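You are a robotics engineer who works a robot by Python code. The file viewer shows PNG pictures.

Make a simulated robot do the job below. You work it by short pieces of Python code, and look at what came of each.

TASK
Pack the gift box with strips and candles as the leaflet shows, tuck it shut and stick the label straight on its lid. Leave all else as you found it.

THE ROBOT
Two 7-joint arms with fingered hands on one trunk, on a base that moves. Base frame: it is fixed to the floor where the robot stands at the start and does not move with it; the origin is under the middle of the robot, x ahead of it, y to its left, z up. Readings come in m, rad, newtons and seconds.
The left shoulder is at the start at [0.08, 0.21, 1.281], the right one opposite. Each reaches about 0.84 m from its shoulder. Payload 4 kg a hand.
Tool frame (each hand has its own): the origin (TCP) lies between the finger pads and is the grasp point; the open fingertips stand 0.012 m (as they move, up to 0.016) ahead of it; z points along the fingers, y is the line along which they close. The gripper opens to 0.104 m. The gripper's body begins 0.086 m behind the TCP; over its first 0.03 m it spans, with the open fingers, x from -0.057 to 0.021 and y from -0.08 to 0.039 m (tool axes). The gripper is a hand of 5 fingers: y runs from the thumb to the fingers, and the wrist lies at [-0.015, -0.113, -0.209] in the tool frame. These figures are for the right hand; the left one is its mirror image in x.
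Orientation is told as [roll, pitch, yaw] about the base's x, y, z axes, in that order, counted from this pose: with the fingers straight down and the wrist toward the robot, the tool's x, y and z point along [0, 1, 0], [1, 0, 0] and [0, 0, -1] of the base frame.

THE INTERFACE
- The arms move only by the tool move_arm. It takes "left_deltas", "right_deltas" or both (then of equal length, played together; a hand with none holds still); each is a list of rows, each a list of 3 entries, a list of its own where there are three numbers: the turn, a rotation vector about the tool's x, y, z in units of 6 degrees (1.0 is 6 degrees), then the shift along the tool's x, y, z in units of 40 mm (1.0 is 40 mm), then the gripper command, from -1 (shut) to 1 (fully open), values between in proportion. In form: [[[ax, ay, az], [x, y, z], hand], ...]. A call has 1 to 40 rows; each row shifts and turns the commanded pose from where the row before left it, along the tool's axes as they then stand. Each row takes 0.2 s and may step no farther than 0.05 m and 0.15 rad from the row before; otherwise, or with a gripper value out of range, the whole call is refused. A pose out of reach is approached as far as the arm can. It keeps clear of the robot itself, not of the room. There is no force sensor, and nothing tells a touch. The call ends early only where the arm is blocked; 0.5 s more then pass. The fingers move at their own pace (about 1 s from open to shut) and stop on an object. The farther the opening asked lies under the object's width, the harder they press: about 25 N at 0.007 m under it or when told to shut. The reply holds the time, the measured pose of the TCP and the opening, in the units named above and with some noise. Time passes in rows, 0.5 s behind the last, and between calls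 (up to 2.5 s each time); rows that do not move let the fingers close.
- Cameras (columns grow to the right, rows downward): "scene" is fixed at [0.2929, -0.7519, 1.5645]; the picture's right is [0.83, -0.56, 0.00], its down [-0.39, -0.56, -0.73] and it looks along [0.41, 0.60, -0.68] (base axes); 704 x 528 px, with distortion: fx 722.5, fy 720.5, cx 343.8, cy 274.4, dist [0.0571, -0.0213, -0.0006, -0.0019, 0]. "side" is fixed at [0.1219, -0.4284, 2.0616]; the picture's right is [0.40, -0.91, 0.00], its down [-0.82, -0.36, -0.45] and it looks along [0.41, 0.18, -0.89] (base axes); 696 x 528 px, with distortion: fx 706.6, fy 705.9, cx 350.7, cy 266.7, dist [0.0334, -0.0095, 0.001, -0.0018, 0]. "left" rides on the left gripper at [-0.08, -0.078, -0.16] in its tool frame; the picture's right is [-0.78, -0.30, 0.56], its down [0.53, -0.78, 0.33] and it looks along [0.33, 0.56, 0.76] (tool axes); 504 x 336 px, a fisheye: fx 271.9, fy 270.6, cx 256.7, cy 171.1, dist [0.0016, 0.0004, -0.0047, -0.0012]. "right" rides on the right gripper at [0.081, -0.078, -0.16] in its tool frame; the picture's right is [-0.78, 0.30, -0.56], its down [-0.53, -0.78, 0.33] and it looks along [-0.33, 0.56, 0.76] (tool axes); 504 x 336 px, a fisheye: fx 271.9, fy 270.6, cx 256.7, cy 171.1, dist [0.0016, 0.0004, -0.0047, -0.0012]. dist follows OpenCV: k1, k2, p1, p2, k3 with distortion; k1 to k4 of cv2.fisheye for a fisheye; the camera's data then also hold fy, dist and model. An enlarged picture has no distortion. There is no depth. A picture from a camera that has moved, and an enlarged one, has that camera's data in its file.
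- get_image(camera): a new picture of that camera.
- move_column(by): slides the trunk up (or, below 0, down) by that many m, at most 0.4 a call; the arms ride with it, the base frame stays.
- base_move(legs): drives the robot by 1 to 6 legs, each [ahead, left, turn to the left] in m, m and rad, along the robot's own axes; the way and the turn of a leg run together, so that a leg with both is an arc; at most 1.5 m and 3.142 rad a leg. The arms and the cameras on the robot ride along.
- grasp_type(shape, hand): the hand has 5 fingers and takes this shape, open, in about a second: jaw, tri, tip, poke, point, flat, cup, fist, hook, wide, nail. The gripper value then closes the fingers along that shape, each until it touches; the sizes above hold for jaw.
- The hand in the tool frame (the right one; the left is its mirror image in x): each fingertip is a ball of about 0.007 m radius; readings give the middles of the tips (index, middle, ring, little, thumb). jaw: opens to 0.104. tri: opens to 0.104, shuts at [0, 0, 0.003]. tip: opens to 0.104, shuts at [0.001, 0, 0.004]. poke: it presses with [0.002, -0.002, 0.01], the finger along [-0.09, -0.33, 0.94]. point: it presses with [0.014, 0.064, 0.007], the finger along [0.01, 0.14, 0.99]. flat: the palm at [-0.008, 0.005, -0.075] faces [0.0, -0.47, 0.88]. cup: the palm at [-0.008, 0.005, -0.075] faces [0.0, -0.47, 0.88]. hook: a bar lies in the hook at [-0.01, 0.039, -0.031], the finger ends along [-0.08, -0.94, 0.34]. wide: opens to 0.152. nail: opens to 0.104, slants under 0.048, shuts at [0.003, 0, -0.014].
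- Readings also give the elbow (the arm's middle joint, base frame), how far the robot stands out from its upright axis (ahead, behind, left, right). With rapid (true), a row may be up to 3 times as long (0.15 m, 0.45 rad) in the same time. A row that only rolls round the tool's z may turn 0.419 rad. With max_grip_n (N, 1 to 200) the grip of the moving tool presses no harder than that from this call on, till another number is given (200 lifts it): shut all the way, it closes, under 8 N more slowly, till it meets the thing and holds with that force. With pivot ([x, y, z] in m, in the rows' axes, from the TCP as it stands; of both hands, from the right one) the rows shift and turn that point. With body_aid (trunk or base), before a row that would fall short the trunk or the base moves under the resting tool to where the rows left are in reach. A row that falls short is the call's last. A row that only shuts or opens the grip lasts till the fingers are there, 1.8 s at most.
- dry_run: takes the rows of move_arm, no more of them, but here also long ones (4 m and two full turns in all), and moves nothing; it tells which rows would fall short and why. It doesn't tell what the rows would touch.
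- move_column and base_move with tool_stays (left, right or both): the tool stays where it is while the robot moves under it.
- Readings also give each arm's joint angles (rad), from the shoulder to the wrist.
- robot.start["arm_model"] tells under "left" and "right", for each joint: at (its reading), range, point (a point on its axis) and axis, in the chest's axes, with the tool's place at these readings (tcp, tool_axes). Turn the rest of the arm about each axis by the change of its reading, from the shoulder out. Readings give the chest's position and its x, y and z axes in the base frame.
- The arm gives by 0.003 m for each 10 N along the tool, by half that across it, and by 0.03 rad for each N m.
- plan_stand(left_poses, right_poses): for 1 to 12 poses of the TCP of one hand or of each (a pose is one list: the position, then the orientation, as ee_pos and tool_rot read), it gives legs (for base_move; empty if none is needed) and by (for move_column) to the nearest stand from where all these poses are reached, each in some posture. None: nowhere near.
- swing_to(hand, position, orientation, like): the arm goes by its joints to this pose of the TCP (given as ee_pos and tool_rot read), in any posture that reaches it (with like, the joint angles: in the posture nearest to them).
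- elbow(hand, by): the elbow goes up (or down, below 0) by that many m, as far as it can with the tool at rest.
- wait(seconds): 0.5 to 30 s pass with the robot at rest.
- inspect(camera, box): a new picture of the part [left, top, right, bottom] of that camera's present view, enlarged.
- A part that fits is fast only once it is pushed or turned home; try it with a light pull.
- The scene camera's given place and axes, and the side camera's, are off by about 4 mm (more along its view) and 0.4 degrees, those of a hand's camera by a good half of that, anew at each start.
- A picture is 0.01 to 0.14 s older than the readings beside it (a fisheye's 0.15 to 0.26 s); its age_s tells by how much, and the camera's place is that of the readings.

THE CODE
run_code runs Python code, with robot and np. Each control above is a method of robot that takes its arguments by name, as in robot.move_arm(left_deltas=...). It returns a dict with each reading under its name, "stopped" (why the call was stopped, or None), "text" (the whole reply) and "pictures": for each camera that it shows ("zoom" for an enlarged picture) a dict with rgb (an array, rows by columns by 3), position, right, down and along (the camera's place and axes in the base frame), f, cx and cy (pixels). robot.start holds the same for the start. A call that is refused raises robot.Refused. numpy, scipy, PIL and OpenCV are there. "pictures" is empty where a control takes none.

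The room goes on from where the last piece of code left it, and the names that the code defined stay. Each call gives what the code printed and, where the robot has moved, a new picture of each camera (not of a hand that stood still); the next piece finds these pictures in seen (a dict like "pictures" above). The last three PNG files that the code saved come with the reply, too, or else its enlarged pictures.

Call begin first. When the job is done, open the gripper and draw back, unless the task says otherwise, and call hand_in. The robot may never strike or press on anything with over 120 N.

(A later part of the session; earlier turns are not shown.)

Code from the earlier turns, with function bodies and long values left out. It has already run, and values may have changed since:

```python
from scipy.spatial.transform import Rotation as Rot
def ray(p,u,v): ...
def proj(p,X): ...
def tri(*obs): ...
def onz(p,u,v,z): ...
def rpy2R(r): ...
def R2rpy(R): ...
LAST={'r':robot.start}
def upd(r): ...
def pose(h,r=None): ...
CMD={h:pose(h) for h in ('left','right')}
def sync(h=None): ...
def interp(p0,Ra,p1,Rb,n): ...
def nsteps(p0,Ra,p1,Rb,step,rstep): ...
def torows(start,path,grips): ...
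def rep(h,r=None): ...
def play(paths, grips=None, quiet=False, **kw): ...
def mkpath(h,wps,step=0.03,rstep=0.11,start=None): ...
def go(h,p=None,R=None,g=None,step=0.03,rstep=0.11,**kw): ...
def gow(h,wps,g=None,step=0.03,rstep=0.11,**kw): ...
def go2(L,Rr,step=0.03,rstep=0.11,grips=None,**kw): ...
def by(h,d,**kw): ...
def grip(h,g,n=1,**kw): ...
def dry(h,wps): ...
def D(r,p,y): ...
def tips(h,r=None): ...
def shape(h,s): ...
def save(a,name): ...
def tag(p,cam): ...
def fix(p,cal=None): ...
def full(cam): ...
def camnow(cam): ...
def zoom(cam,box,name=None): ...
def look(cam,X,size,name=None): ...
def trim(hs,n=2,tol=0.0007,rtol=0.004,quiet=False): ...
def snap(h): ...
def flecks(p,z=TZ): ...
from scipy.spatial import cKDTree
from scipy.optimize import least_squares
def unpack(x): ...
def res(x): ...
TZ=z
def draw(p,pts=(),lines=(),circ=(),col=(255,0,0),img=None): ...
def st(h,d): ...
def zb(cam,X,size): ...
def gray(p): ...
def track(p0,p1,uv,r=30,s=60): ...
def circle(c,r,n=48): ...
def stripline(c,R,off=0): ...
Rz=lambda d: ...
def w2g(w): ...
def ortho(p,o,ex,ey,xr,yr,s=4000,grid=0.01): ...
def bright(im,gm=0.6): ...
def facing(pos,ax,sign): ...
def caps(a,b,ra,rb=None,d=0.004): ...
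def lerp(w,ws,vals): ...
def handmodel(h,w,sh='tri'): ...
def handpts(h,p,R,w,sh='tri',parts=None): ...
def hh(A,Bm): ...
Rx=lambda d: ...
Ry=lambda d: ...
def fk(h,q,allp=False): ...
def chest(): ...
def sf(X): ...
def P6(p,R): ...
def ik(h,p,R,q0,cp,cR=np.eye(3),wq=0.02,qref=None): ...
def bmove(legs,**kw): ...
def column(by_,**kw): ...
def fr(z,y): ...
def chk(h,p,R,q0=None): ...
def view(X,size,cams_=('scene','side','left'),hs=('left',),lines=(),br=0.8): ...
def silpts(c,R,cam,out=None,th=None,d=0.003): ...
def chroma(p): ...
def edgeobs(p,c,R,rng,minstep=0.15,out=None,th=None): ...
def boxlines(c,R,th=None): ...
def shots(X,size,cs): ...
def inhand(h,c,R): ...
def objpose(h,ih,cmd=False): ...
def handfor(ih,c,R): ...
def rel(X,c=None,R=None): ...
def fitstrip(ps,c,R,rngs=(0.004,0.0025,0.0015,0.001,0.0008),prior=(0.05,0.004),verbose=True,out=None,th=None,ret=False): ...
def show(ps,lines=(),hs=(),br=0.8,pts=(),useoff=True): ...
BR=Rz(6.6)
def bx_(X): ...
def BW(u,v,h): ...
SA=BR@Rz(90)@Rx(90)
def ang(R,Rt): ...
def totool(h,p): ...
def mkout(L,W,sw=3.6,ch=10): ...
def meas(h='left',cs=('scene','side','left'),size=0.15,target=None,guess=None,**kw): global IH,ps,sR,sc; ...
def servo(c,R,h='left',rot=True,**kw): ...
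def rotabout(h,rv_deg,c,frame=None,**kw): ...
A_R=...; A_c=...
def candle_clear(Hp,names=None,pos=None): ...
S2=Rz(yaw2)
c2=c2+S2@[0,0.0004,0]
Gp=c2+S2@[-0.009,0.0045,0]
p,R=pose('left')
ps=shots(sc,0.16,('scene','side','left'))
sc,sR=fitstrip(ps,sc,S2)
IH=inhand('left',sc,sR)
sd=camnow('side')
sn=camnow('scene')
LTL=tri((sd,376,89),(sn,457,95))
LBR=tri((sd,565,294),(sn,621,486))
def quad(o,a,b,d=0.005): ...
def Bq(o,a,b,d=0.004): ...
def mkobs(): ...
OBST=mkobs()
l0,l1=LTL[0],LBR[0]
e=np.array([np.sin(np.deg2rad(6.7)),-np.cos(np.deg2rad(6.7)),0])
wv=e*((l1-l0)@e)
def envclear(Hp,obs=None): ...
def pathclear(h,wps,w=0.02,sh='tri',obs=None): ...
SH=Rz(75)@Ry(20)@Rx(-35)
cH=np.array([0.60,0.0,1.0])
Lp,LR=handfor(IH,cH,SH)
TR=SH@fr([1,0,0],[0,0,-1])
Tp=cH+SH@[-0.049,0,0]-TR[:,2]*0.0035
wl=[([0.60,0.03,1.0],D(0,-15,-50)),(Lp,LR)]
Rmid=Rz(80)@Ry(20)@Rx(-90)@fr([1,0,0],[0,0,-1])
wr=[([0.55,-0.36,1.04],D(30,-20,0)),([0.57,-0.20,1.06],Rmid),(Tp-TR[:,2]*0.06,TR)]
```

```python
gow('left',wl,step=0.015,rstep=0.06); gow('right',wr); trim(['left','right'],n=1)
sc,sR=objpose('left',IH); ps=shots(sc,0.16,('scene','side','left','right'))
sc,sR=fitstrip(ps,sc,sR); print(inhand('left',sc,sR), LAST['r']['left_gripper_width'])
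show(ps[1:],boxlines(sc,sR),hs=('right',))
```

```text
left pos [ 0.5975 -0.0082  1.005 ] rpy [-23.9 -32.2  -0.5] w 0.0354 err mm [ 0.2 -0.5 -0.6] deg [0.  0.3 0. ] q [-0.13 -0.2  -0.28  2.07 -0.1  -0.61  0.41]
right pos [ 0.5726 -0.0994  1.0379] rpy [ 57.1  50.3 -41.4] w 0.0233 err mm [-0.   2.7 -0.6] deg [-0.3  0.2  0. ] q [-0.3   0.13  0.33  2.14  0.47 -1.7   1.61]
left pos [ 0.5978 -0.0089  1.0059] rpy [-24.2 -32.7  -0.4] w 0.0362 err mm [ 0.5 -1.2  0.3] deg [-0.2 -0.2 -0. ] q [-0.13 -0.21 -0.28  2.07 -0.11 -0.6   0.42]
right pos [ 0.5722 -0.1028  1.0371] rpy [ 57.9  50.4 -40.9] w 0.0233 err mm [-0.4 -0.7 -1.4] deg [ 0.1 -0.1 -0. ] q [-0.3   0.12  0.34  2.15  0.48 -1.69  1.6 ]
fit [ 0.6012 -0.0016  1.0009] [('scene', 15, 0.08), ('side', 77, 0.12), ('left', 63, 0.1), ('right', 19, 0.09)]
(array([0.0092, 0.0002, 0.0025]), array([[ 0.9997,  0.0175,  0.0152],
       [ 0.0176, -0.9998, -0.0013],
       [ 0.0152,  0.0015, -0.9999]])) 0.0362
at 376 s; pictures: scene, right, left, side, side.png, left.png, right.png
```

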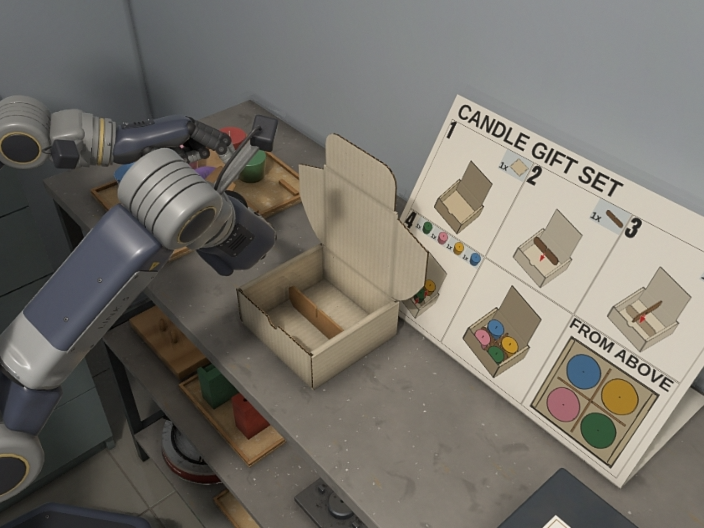

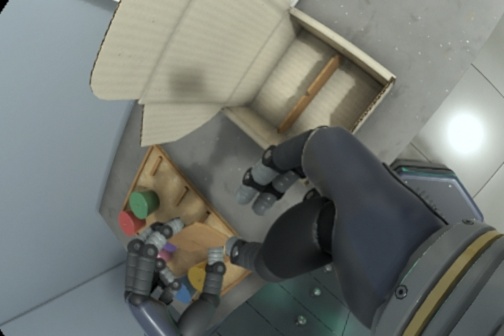

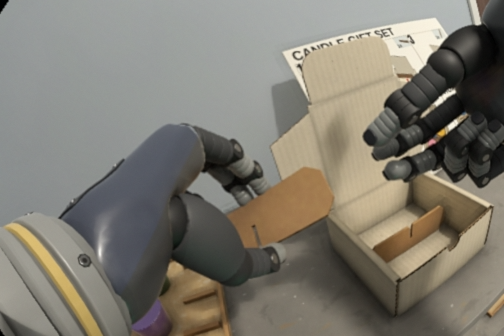

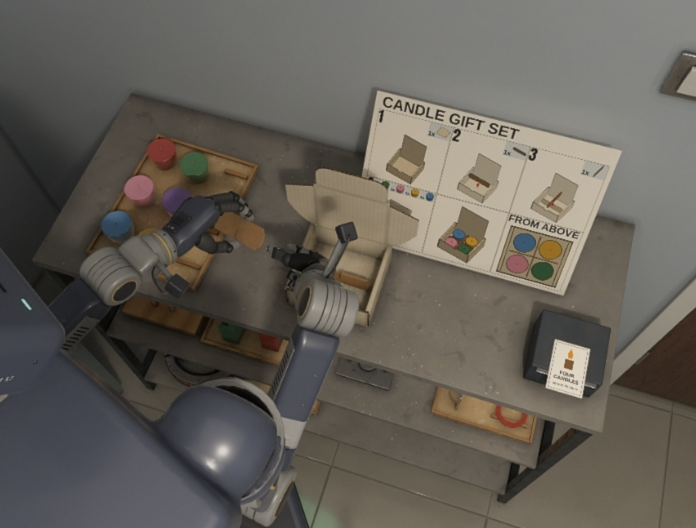

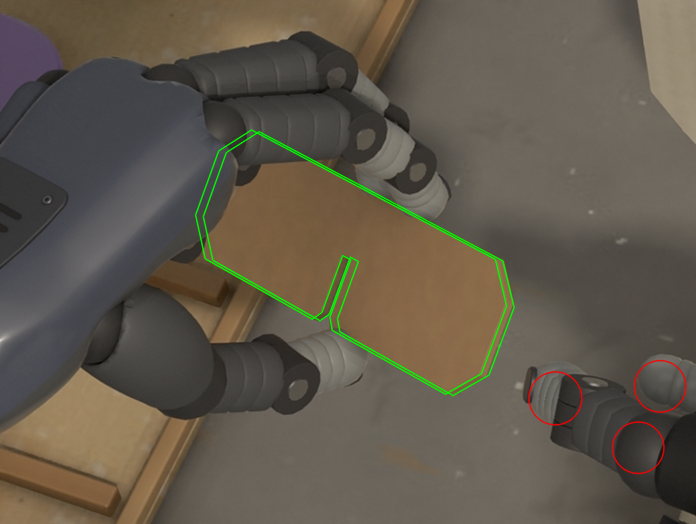

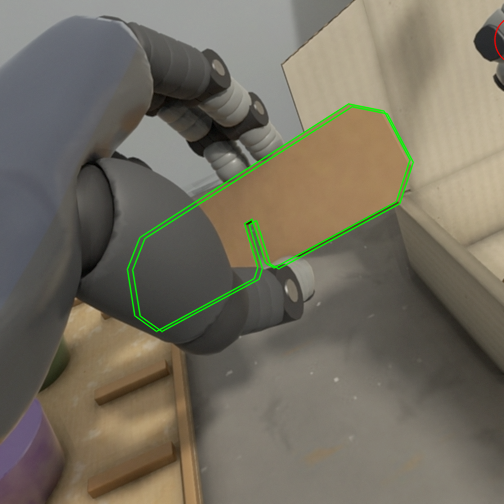

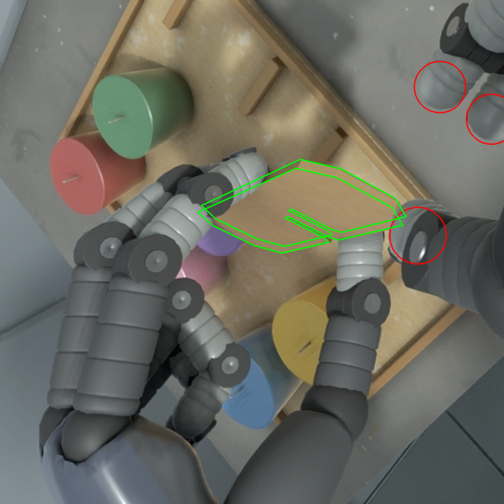

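```python
TR=sR@fr([1,0,0],[0,0,-1]); Tp=sc+sR@[-0.049,0,0]-TR[:,2]*0.0035
go('right',Tp,TR,step=0.012,quiet=True); trim('right',n=1)
grip('right',w2g(0.010),n=3,quiet=True); t=rel(tips('right')[[0,1,4]]); print(t)
if t[0,2]<-8 and t[2,2]>8 and abs(t[2,0]+49)<5:
    grip('right',-1,max_grip_n=8,quiet=True); upd(robot.wait(seconds=0.5))
    print(LAST['r']['right_gripper_width'],LAST['r']['right_fingertips'])
    grip('left',w2g(0.056),n=3,quiet=True); upd(robot.wait(seconds=0.5))
    by('left',-CMD['left'][1][:,2]*0.05,step=0.012); upd(robot.wait(seconds=0.5))
ps=shots(sc,0.16,('side','left','right'))
sc,sR=fitstrip(ps,sc,sR); IHR=inhand('right',sc,sR); print(IHR)
show(ps,boxlines(sc,sR),hs=('right',))
SB=A_R@fr([1,0,0],[0,-1,0]); SB=Rz(6.6-1.55)@np.c_[[1,0,0],[0,0,-1],[0,1,0]]
OB2=dict(OBST); OB2['A']=quad(A_c+A_R@[-0.064,-0.02,0],A_R@[0.128,0,0],A_R@[0,0.04,0],0.002)
def gripB(a,lean,s=-0.010):
    Q=fr([np.sin(np.deg2rad(lean)),np.cos(np.deg2rad(lean)),0],[0,0,-1]); return np.array([a,s,0])-Q[:,2]*0.0035,Q
for a in (0.022,0.026,0.03):
    for lean in (10,15,20):
        g,Q=gripB(a,lean); print(a,lean,[envclear(handpts('left',BW(0,0,23)+SB@g,SB@Q,w),{k:OB2[k]}) for w in(0.018,) for k in('walls','lid','A')])
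```

```text
right pos [ 0.5877 -0.0515  1.0195] rpy [ 57.7  49.6 -41.4] w 0.0233 err mm [-0.4 -2.4  0.4] deg [-0.  -0.1 -0.2] q [-0.42  0.12  0.23  2.06  0.35 -1.52  1.73]
[[-49.9  -8.4 -13. ]
 [-51.6   8.8 -12.4]
 [-52.2  -0.6  13.4]]
0.0012 [[0.0093, 0.0063, 0.0037], [-0.0077, 0.0064, 0.0035], [-0.0247, -0.0065, -0.0643], [-0.0358, -0.0062, -0.069], [-0.0005, -0.0079, 0.0024]]
left pos [0.5728 0.0116 1.0441] rpy [-24.2 -32.7  -0.4] w 0.0575 err mm [-0.2 -1.2 -0. ] deg [-0.2 -0.2 -0. ] q [-0.13 -0.26 -0.23  2.25 -0.03 -0.72  0.33]
fit [ 0.6003 -0.0017  1.0021] [('side', 77, 0.07), ('left', 68, 0.04), ('right', 25, 0.09)]
(array([-0.0003, -0.0019,  0.0542]), array([[-0.0068, -1.    ,  0.0019],
       [-0.0342, -0.0017, -0.9994],
       [ 0.9994, -0.0069, -0.0342]]))
0.022 10 [(0.02, 'walls', 'little'), (0.0081, 'lid', 'little'), (0.0039, 'A', 'index')]
0.022 15 [(0.0218, 'walls', 'middle'), (0.0131, 'lid', 'little'), (0.0026, 'A', 'index')]
0.022 20 [(0.0218, 'walls', 'middle'), (0.0182, 'lid', 'little'), (0.001, 'A', 'index')]
0.026 10 [(0.0182, 'walls', 'little'), (0.0041, 'lid', 'little'), (0.0079, 'A', 'index')]
0.026 15 [(0.0217, 'walls', 'middle'), (0.0091, 'lid', 'little'), (0.0063, 'A', 'index')]
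0.026 20 [(0.0217, 'walls', 'middle'), (0.0142, 'lid', 'little'), (0.0047, 'A', 'index')]
0.03 10 [(0.0149, 'walls', 'ring'), (0.0002, 'lid', 'little'), (0.0117, 'A', 'index')]
0.03 15 [(0.0189, 'walls', 'ring'), (0.0052, 'lid', 'little'), (0.0101, 'A', 'index')]
0.03 20 [(0.0216, 'walls', 'middle'), (0.0102, 'lid', 'little'), (0.0083, 'A', 'index')]
at 387 s; pictures: scene, right, left, side, side.png, left.png, right.png
```

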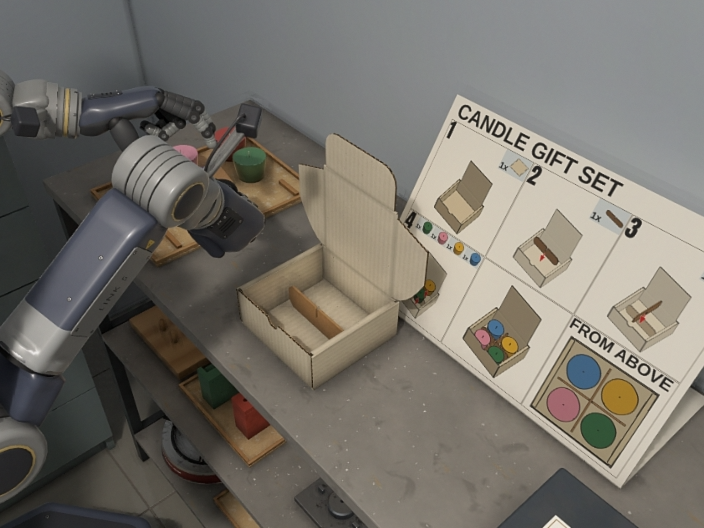

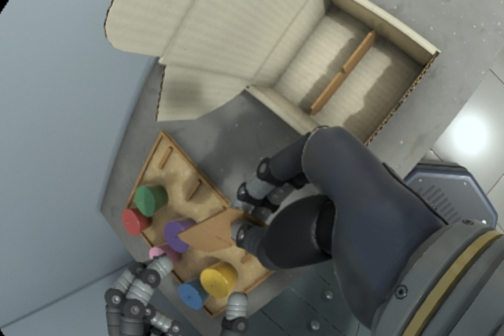

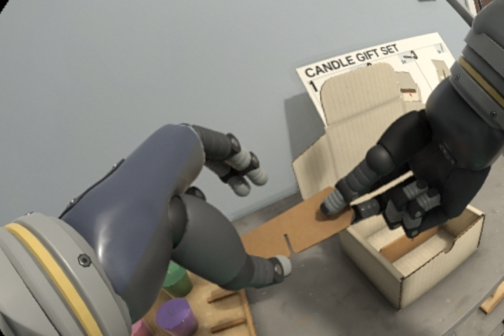

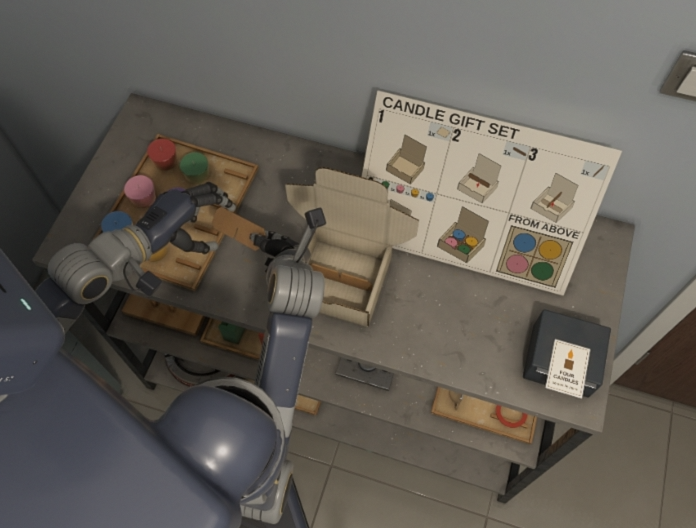

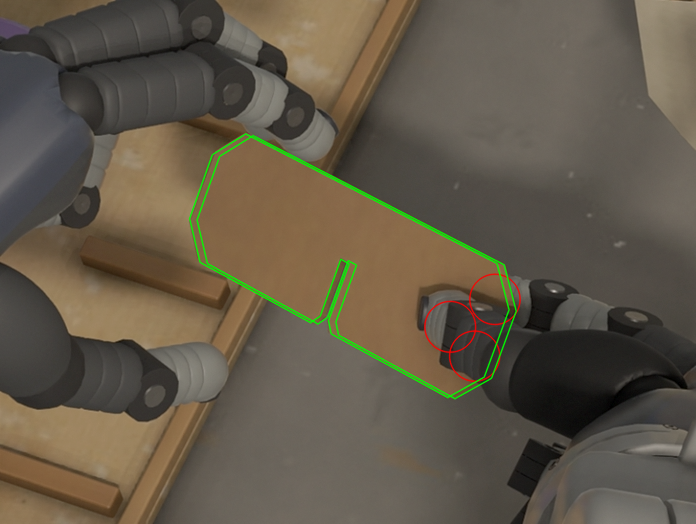

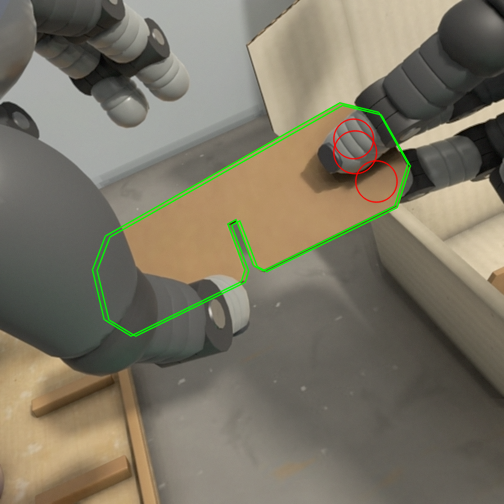

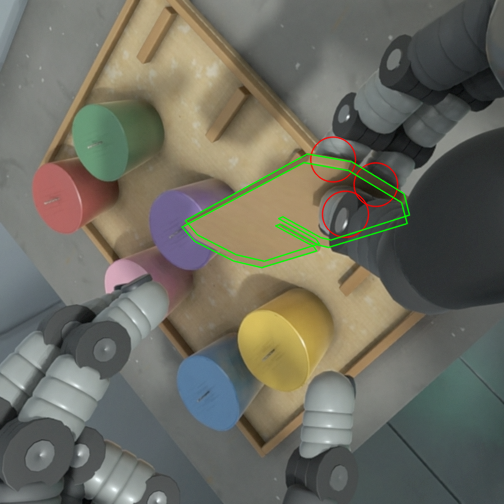

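```python
SH=Rz(78)@Ry(28)@Rx(-90); cH=np.array([0.595,0.0,0.98])
Rp,RR=handfor(IHR,cH,SH)
g,Q=gripB(0.027,15,-0.009); Lp=cH+SH@g; LR=SH@Q; Lpre=Lp-LR[:,2]*0.05
print(hh(handpts('left',Lp,LR,0.03),handpts('right',Rp,RR,0.003)))
wl=[([0.56,0.09,1.08],None),(Lpre+[0,0.04,0.02],LR)]
a=dry('left',wl); b=dry('right',[(Rp,RR)]); chk('left',Lp,LR); print(pathclear('right',[(Rp,RR)],0.003),pathclear('left',wl+[(Lp,LR)],0.03))
if 'every row' in a['text'] and 'every row' in b['text']:
    gow('left',wl[:1]); gow('left',wl[1:],g=w2g(0.026)); go('right',Rp,RR,step=0.02,rstep=0.07); go('left',Lpre); trim(['left','right'],n=1)
    sc,sR=objpose('right',IHR)
    ps=shots(sc,0.16,('scene','side','left','right'))
    sc,sR=fitstrip(ps,sc,sR); print(inhand('right',sc,sR))
    show([ps[0],ps[2],ps[3]],boxlines(sc,sR),hs=('left',))
```

```text
(0.0552, 'index', 'index')
every row is in reach
left fingertips at the last pose, as now bent (base frame): [[0.635, 0.061, 1.046], [0.639, 0.078, 1.042], [0.604, 0.115, 1.096], [0.605, 0.127, 1.1], [0.567, 0.085, 1.044]]
every row is in reach
right fingertips at the last pose, as now bent (base frame): [[0.592, -0.043, 1.012], [0.591, -0.05, 0.997], [0.564, -0.115, 1.013], [0.56, -0.124, 1.005], [0.577, -0.045, 1.004]]
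   left [-0.14  0.27 -0.1   1.93  0.18 -1.53  0.17] err 0.0 margin 0.48 elbow [0.2792 0.1727 0.9875] wrist [0.5028 0.1121 1.1791]
(0.0746, 'walls', 'little') (0.0828, 'lid', 'index')
left pos [0.5591 0.0893 1.0809] rpy [-24.2 -32.7  -0.4] w 0.0576 err mm [-0.9 -0.7  0.9] deg [-0.2 -0.2 -0. ] q [-0.07 -0.27  0.12  2.4   0.5  -0.93 -0.04]
left pos [0.6016 0.0792 1.0479] rpy [-13.   -0.2 -12. ] w 0.0239 err mm [-1.7 -0.   0.5] deg [-0.1 -0.2 -0. ] q [-0.1   0.44  0.05  2.03  0.27 -1.83  0.06]
right pos [ 0.5838 -0.049   1.0063] rpy [ 62.3  -0.9 -14. ] w 0.0015 err mm [-1.3 -2.1  0.9] deg [-0.1  0.1 -0.3] q [-0.45 -0.2   0.25  2.03  0.61 -0.74  0.67]
left pos [0.6028 0.0378 1.0279] rpy [-13.   -0.2 -12. ] w 0.0239 err mm [-0.5 -1.4  0.5] deg [-0.1 -0.2 -0. ] q [-0.19  0.39 -0.01  1.99  0.19 -1.72  0.16]
left pos [0.6042 0.0389 1.0277] rpy [-13.   -0.3 -12. ] w 0.0239 err mm [ 0.9 -0.3  0.3] deg [-0.1 -0.3 -0. ] q [-0.19  0.39 -0.01  1.99  0.2  -1.71  0.15]
right pos [ 0.5857 -0.0476  1.0054] rpy [ 62.2  -1.3 -13.5] w 0.0001 err mm [ 0.6 -0.7  0. ] deg [-0.3 -0.2  0.2] q [-0.46 -0.19  0.25  2.02  0.62 -0.74  0.65]
fit [ 0.5924 -0.0001  0.9769] [('scene', 48, 0.04), ('side', 63, 0.06), ('left', 78, 0.06), ('right', 26, 0.13)]
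(array([-0.0028, -0.0051,  0.0555]), array([[-0.0475, -0.9987,  0.0196],
       [-0.11  , -0.0142, -0.9938],
       [ 0.9928, -0.0494, -0.1092]]))
at 396 s; pictures: scene, right, left, side, scene.png, left.png, right.png
```

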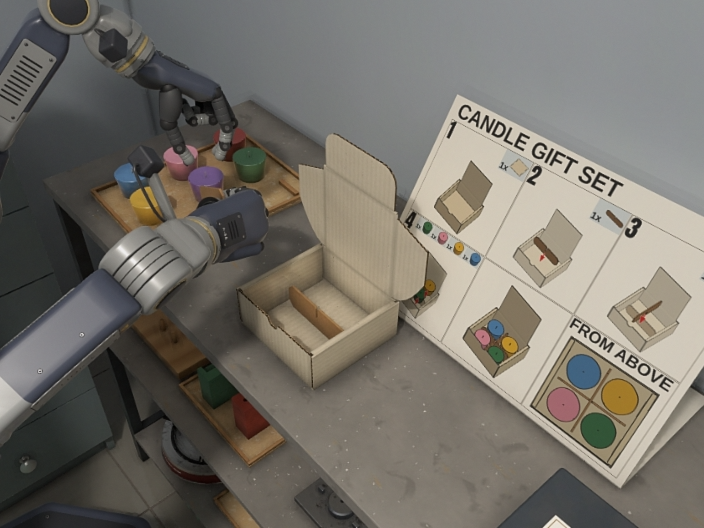

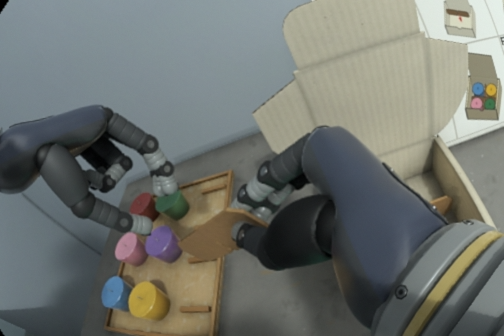

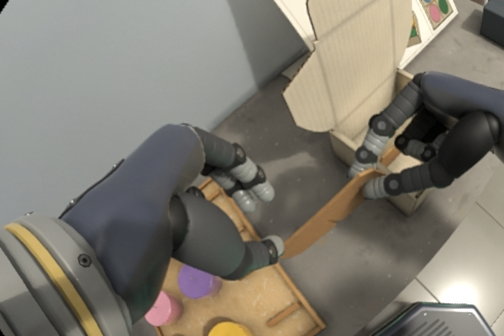

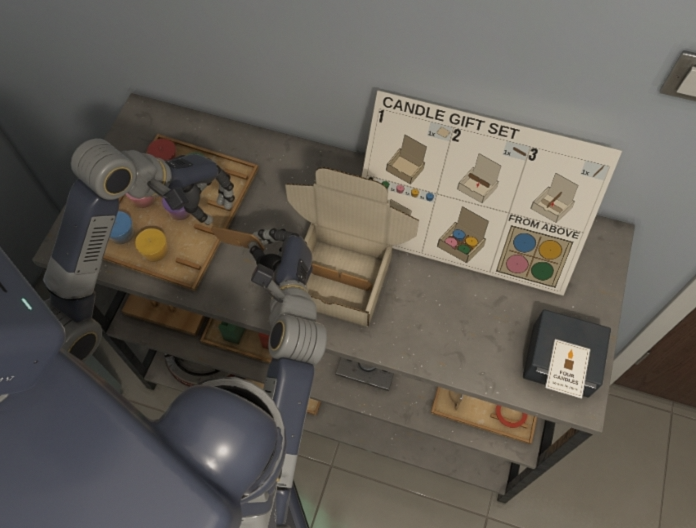

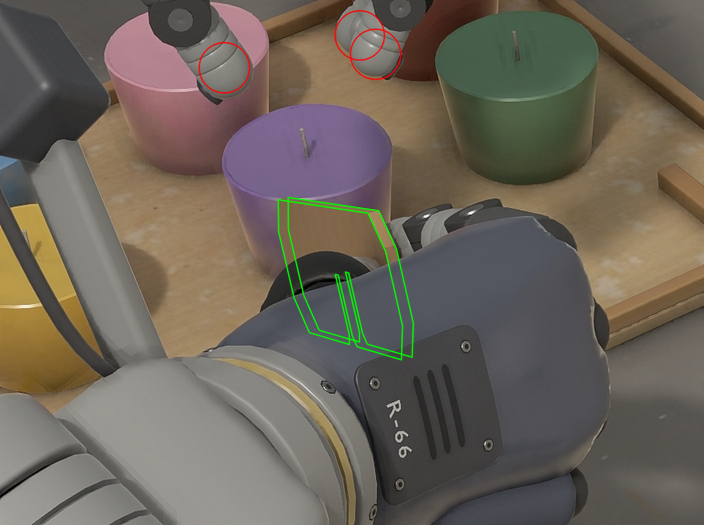

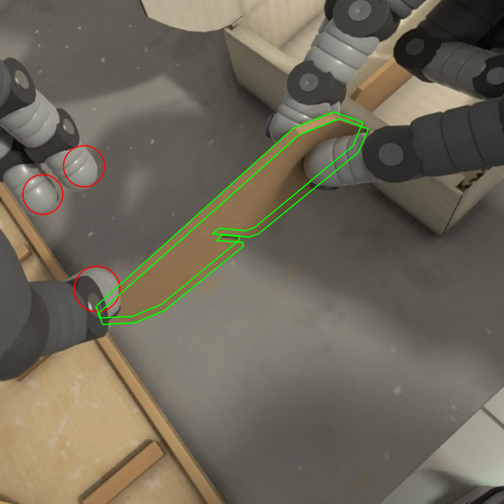

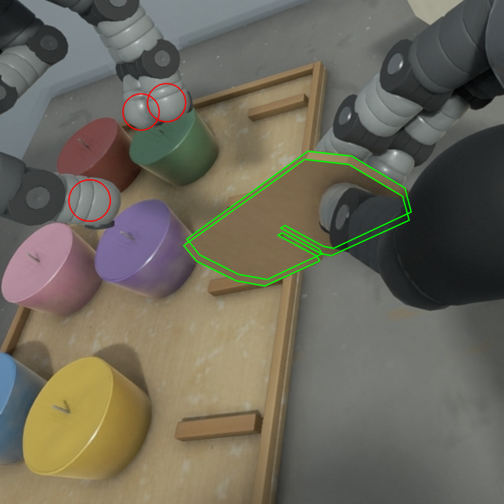

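```python
g,Q=gripB(0.027,15,-0.008); Lp=sc+sR@g; LR=sR@Q
go('left',Lp-LR[:,2]*0.035,LR,step=0.01,quiet=True)
go('left',Lp,LR,step=0.01,quiet=True); trim('left',n=1)
grip('left',w2g(0.009),n=3,quiet=True); t=rel(tips('left')[[0,1,4]]); print(t)
if t[0,2]<-7 and t[2,2]>7:
    grip('left',-1,max_grip_n=6,quiet=True); upd(robot.wait(seconds=0.5))
    print(LAST['r']['left_gripper_width'],LAST['r']['left_fingertips'])
    grip('right',w2g(0.024),n=3,quiet=True); upd(robot.wait(seconds=0.5))
    by('right',-CMD['right'][1][:,2]*0.05,step=0.012); upd(robot.wait(seconds=0.5))
ps=shots(sc,0.16,('scene','side','left','right'))
sc,sR=fitstrip(ps,sc,sR); IH=inhand('left',sc,sR); print(IH); print(rel(tips('left')[[0,1,4]]))
show([ps[0],ps[2],ps[3]],boxlines(sc,sR),hs=('left',))
```

```text
left pos [0.5964 0.0277 0.9728] rpy [-15.4   2.6  -8.4] w 0.0239 err mm [-0.  -0.2 -0.6] deg [ 0.1 -0.   0. ] q [-0.22  0.26 -0.01  1.93  0.17 -1.56  0.23]
[[ 19.6  -4.6 -12.7]
 [ 36.2  -9.2 -12.7]
 [ 26.8  -8.   13.1]]
0.0 [[-0.0078, 0.0074, 0.0039], [0.0091, 0.0072, 0.0038], [0.0245, -0.0069, -0.0616], [0.0363, -0.0073, -0.067], [0.0005, -0.0065, 0.0039]]
right pos [ 0.5754 -0.0899  1.0269] rpy [ 62.2  -1.3 -13.5] w 0.023 err mm [ 1.2 -0.1 -1.6] deg [-0.3 -0.2  0.2] q [-0.39 -0.22  0.38  2.11  0.78 -0.89  0.53]
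fit [0.5944 0.0001 0.9767] [('scene', 40, 0.08), ('side', 78, 0.04), ('left', 78, 0.06), ('right', 24, 0.08)]
(array([-0.0276,  0.0018,  0.0034]), array([[ 0.964 , -0.266 ,  0.005 ],
       [-0.0043, -0.0343, -0.9994],
       [ 0.266 ,  0.9634, -0.0342]]))
[[19.1 -5.  -5.5]
 [35.4 -9.6 -5.2]
 [27.2 -6.7  8.4]]
at 406 s; pictures: scene, right, left, side, scene.png, left.png, right.png
```

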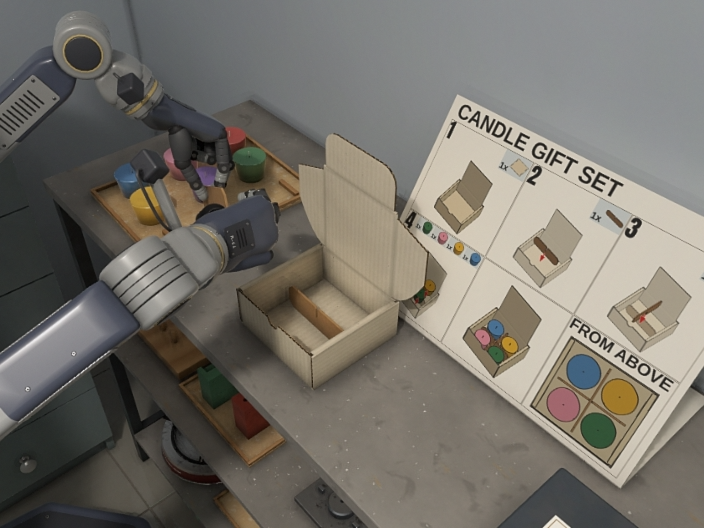

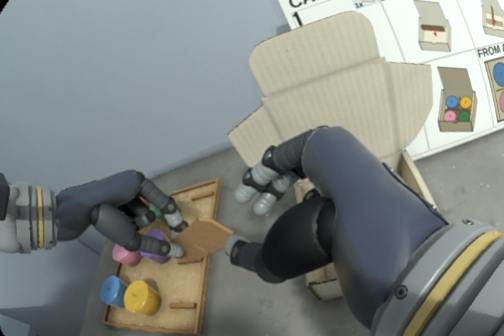

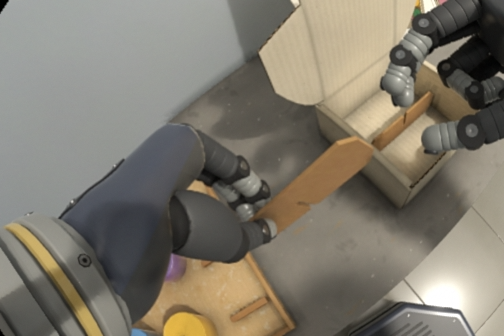

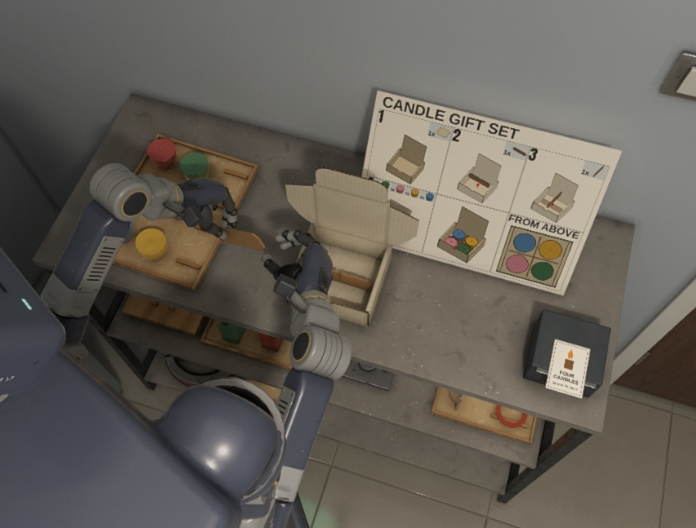

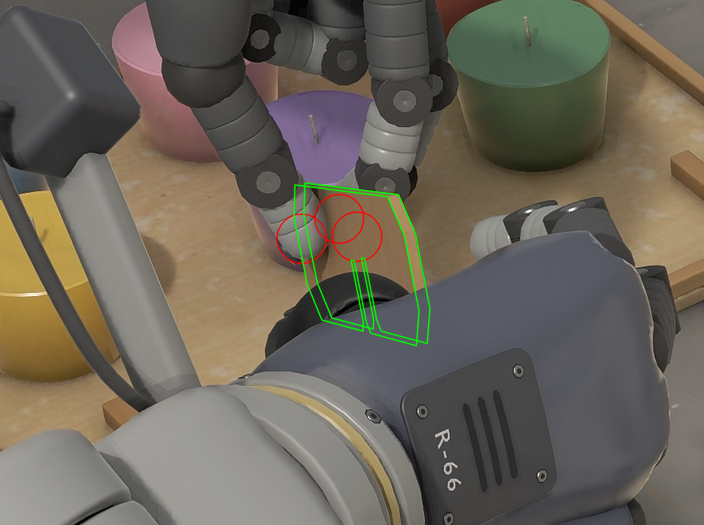

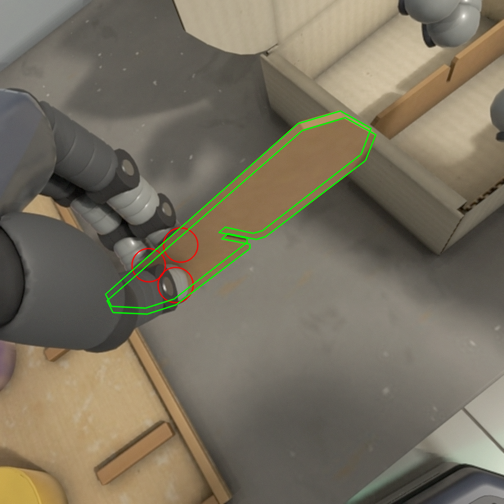

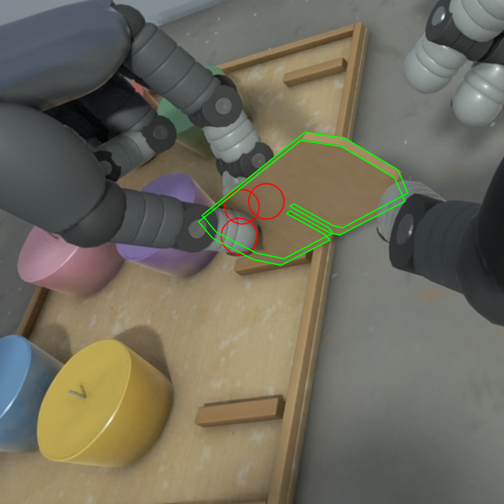

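```python
wr=[([0.56,-0.22,1.06],None),([0.55,-0.34,1.04],D(30,-20,0)),([0.53,-0.33,0.95],D(0,-12,0))]
a=dry('right',wr); print(pathclear('right',wr))
if 'every row' in a['text']: gow('right',wr)
Lp,LR=handfor(IH,BW(-20,0,115),SB); wl=[([0.58,-0.06,1.0],D(-5,0,-50)),(Lp,LR)]
b=dry('left',wl+[handfor(IH,BW(0,0,95),SB),handfor(IH,BW(0,0,23),SB)]); print(pathclear('left',wl,0.003))
if 'every row' in b['text']:
    gow('left',wl,step=0.02,rstep=0.07)
    meas(cs=('scene','side','left','right'),target=SB)
    servo(BW(-3,0,92),SB,step=0.01); meas(cs=('scene','side','left','right'),target=SB)
    show(ps,boxlines(sc,sR)+boxlines(A_c,A_R))
    save(draw(ps[0],lines=boxlines(sc,sR)+boxlines(A_c,A_R),col=(0,255,0)),'scene.png')
```

```text
every row is in reach
right fingertips at the last pose, as now bent (base frame): [[0.553, -0.321, 0.949], [0.552, -0.339, 0.949], [0.514, -0.355, 1.002], [0.512, -0.366, 1.008], [0.514, -0.33, 0.942]]
(0.0789, 'walls', 'index')
right pos [ 0.5319 -0.3298  0.9491] rpy [  0.1 -12.    0.2] w 0.023 err mm [ 1.9  0.2 -0.9] deg [ 0.1 -0.   0.2] q [-0.14 -0.26  0.63  2.18  0.5  -1.17 -0.41]
every row is in reach
left fingertips at the last pose, as now bent (base frame): [[0.668, -0.174, 0.867], [0.684, -0.172, 0.872], [0.68, -0.159, 0.942], [0.69, -0.157, 0.95], [0.674, -0.159, 0.87]]
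(0.0288, 'lid', 'little')
left pos [ 0.6561 -0.1685  0.9646] rpy [ 15.1  -1.8 -84.9] w 0.0 err mm [ 3.1  0.5 -0.7] deg [0.2 0.3 0.3] q [-0.36  0.71 -0.3   1.25  0.54 -1.29 -0.88]
fit [ 0.6297 -0.1717  0.953 ] [('scene', 78, 0.06), ('side', 51, 0.06), ('left', 73, 0.05), ('right', 65, 0.07)]
   at [-17.7   1.4 113.3] ang [ 0.01 -0.11  0.45]
fit [ 0.6446 -0.1713  0.9317] [('scene', 75, 0.05), ('side', 50, 0.05), ('left', 71, 0.04), ('right', 62, 0.09)]
   at [-2.9  0.  92. ] ang [-0.03  0.02  0.05]
at 417 s; pictures: scene, right, left, side, left.png, right.png, scene.png
```

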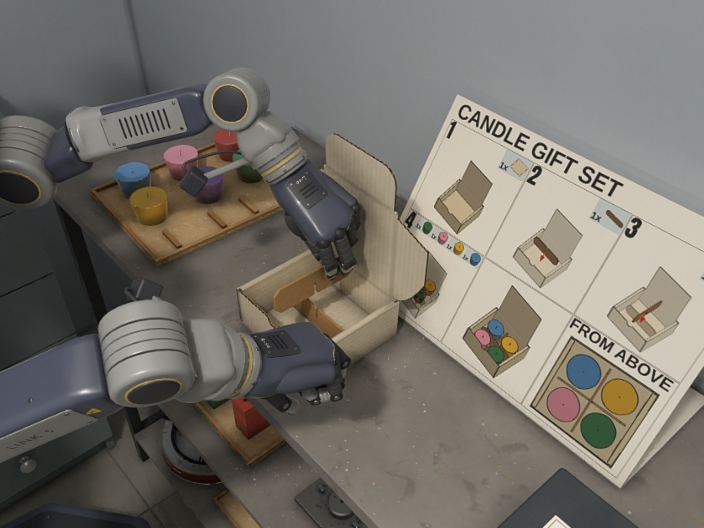

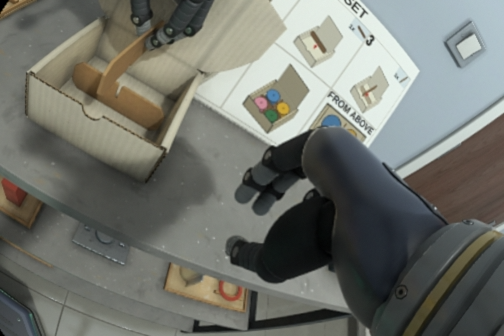

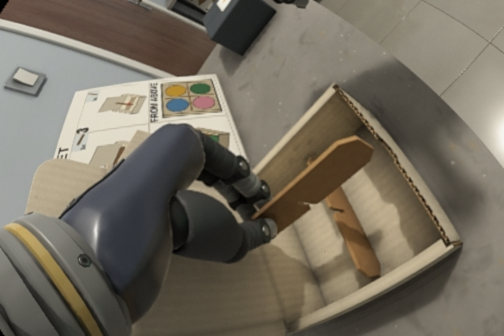

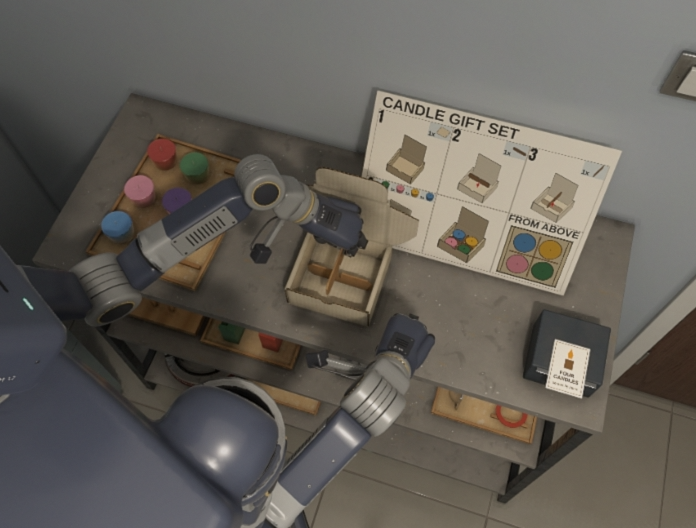

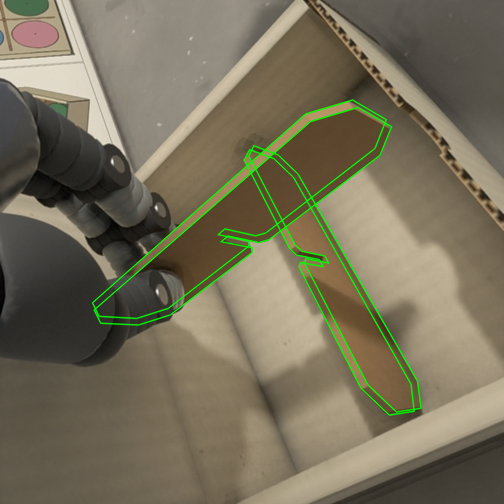

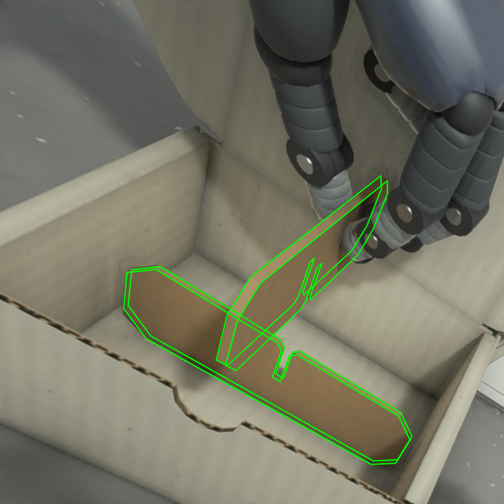

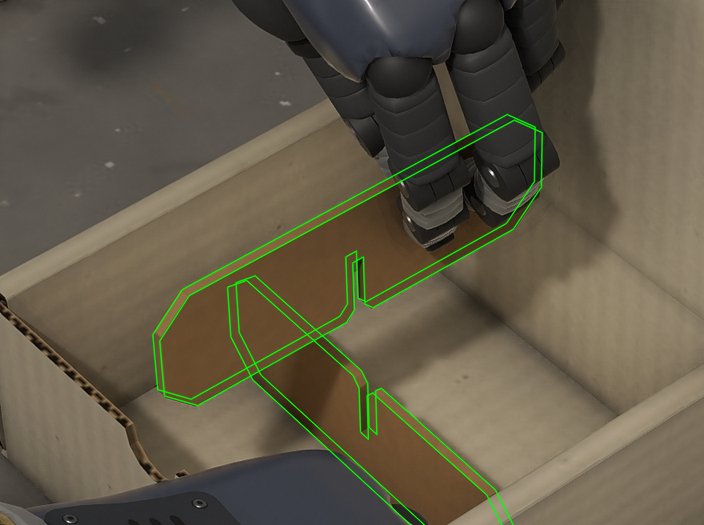

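```python
A_R=Rz(6.6-1.55)@Rz(90)@Rx(90)
def fit2(ps,objs,priors,rngs=(0.002,0.0012,0.0008,0.0006)):
    objs=[(np.array(c,float),R) for c,R in objs]; o0=list(objs); n=len(ps); m=len(objs); off=np.zeros((n,3))
    sg=np.array([0.0003 if p['cam'] in('scene','side') else 0.0015 for p in ps])
    for rng in rngs:
        ob=[[edgeobs(p,c+off[i],R,rng) for i,p in enumerate(ps)] for c,R in objs]
        def f(x):
            o_=x[6*m:].reshape(n,3); o=[];pr=[]
            for k,(c,R) in enumerate(objs):
                Rn=Rot.from_rotvec(x[6*k:6*k+3]).as_matrix()@R; cn=c+x[6*k+3:6*k+6]
                o+=[((proj(p,e[:,:3]@Rn.T+cn+o_[i])-e[:,3:5])*e[:,5:7]).sum(1)/e[:,7]/0.0002 for i,(p,e) in enumerate(zip(ps,ob[k])) if len(e)]
                pr+=[Rot.from_matrix(Rn@o0[k][1].T).as_rotvec()/priors[k][0],(cn-o0[k][0])/priors[k][1]]
            o=np.concatenate(o); kk=max(0.7,rng/0.001); o=np.sign(o)*kk*np.sqrt(np.log1p((o/kk)**2))*0.5
            return np.concatenate([o]+pr+[(o_/sg[:,None]).ravel()])
        s=least_squares(f,np.r_[np.zeros(6*m),off.ravel()],x_scale=([.01]*3+[.001]*3)*m+[.001]*(3*n))
        objs=[(c+s.x[6*k+3:6*k+6],Rot.from_rotvec(s.x[6*k:6*k+3]).as_matrix()@R) for k,(c,R) in enumerate(objs)]; off=s.x[6*m:].reshape(n,3)
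    for i,p in enumerate(ps): p['off']=off[i]
    return objs
def meas2(free=False,held=True,size=0.15):
    global sc,sR,ps,IH,A_c,A_R,dB
    upd(robot.wait(seconds=0.6))
    if held: sc,sR=objpose('left',IH)
    ps=shots((sc+A_c)/2,size,('scene','side','left','right'))
    (Ac,AR),(sc,sR)=fit2(ps,[(A_c,A_R),(sc,sR)],[(0.03,0.002) if free else (0.001,0.0001),(0.03,0.003)],rngs=(0.003,0.002,0.0012,0.0008,0.0006))
    if free: A_c,A_R=Ac,AR
    if held: IH=inhand('left',sc,sR)
    F=Rz(6.6-1.55); mouth=sc+sR@[0,0.02,0]; dB=F.T@(sc-Ac)
    print('B-A',np.round(dB*1000,2),'mouth',np.round(F.T@(mouth-Ac)*1000,2),'angB',ang(sR,SB),'A',bx_(Ac),ang(AR,SA))
servo(A_c+[0,0,0.055],SB,step=0.006); meas2()
servo(A_c+[0,0,0.044],SB,step=0.004); meas2()
def show2(cs=('scene','left','right')): show([p for p in ps if p['cam'] in cs],boxlines(sc,sR)+boxlines(A_c,A_R))
show2()
```

```text
B-A [-1.8   0.3  53.47] mouth [-1.79  0.33 33.47] angB [ 0.08 -0.03  0.03] A [-0.  -0.  23.2] [-0.01  0.02 -1.52]
B-A [-0.25  0.48 44.27] mouth [-0.24  0.5  24.27] angB [ 0.06 -0.03  0.  ] A [-0.  -0.  23.2] [-0.01  0.01 -1.53]
at 420 s; pictures: scene, left, side, scene.png, left.png, right.png
```

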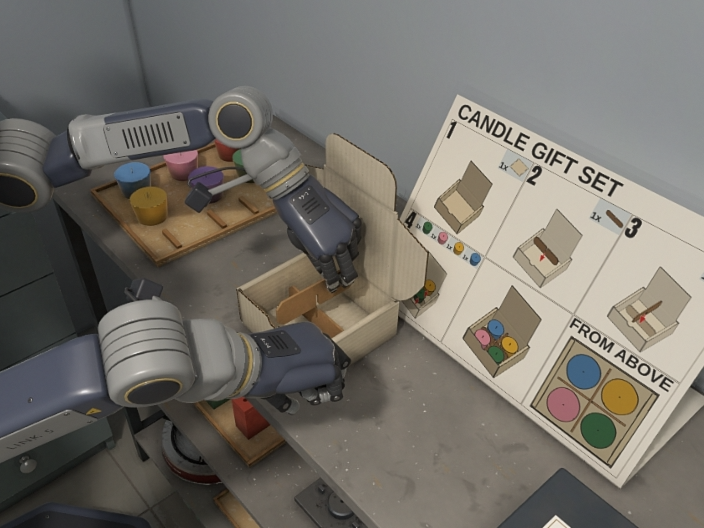

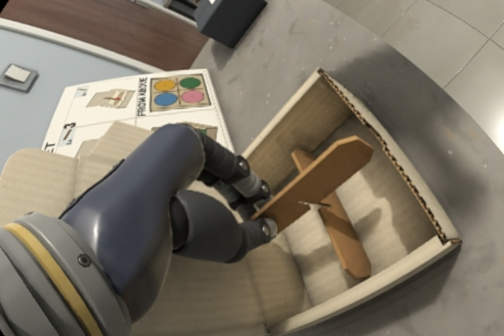

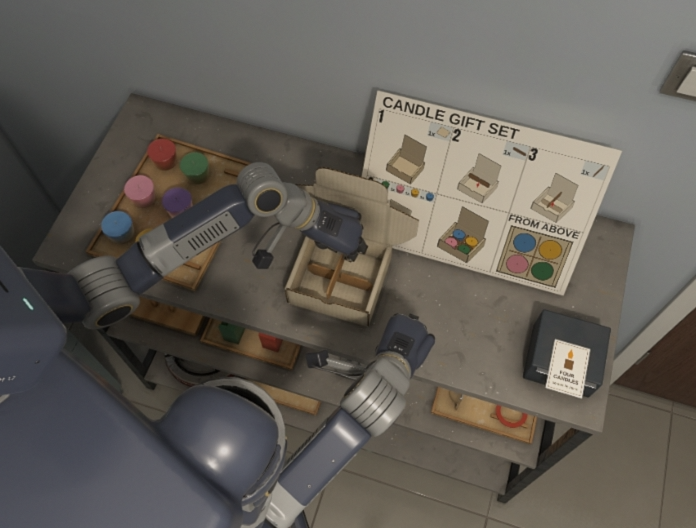

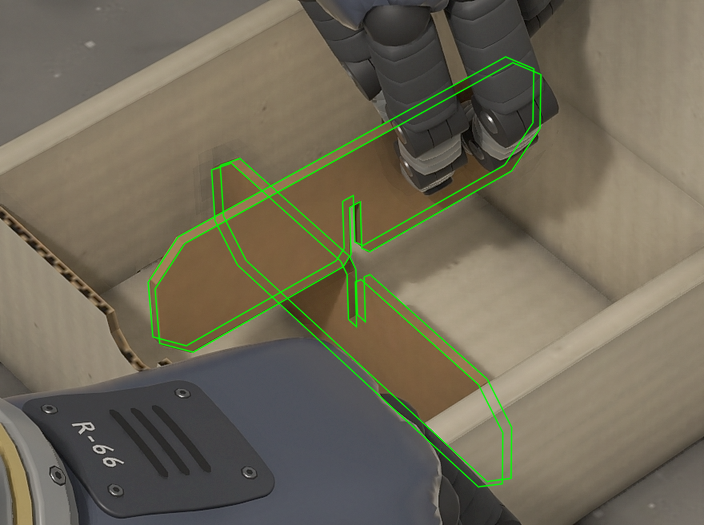

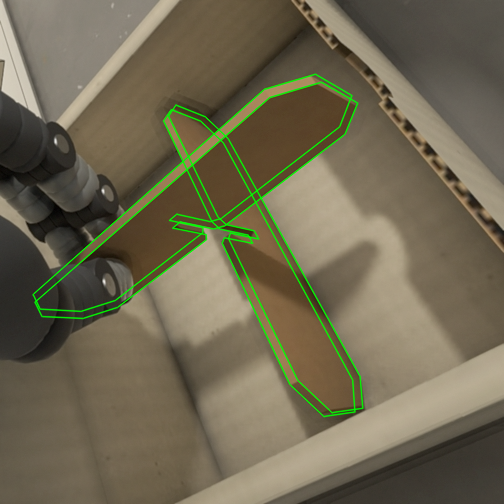

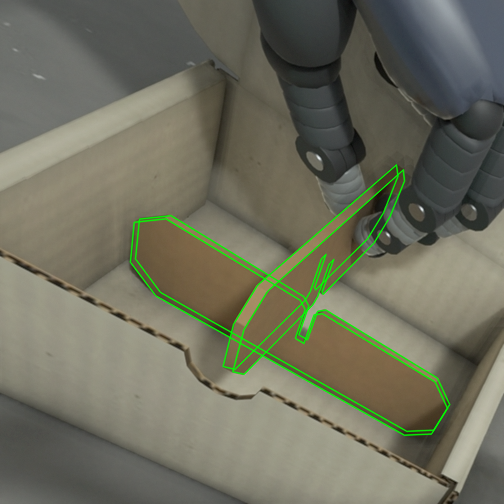

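```python
FA=Rz(6.6-1.55)
def stepdown(dz,gain=0.8,**kw):
    by('left',FA@np.array([-dB[0]*gain,-dB[1]*gain,-dz]),step=0.0015,quiet=True); meas2(**kw)
for i in range(5):
    stepdown(0.004,free=True)
    if abs(ang(A_R,SA)[1])>3 or np.abs(dB[:2]).max()>0.0016: break
show2()
```

```text
B-A [-0.09 -0.85 39.94] mouth [-0.08 -0.8  19.94] angB [ 0.15 -0.03  0.01] A [-0.2 -0.2 23.5] [-0.01  0.08 -1.51]
B-A [-0.46  1.63 37.02] mouth [-0.46  1.68 17.02] angB [ 0.15 -0.01 -0.03] A [-0.2 -0.3 23.5] [ 0.02  0.1  -1.48]
at 423 s; pictures: scene, left, side, scene.png, left.png, right.png
```

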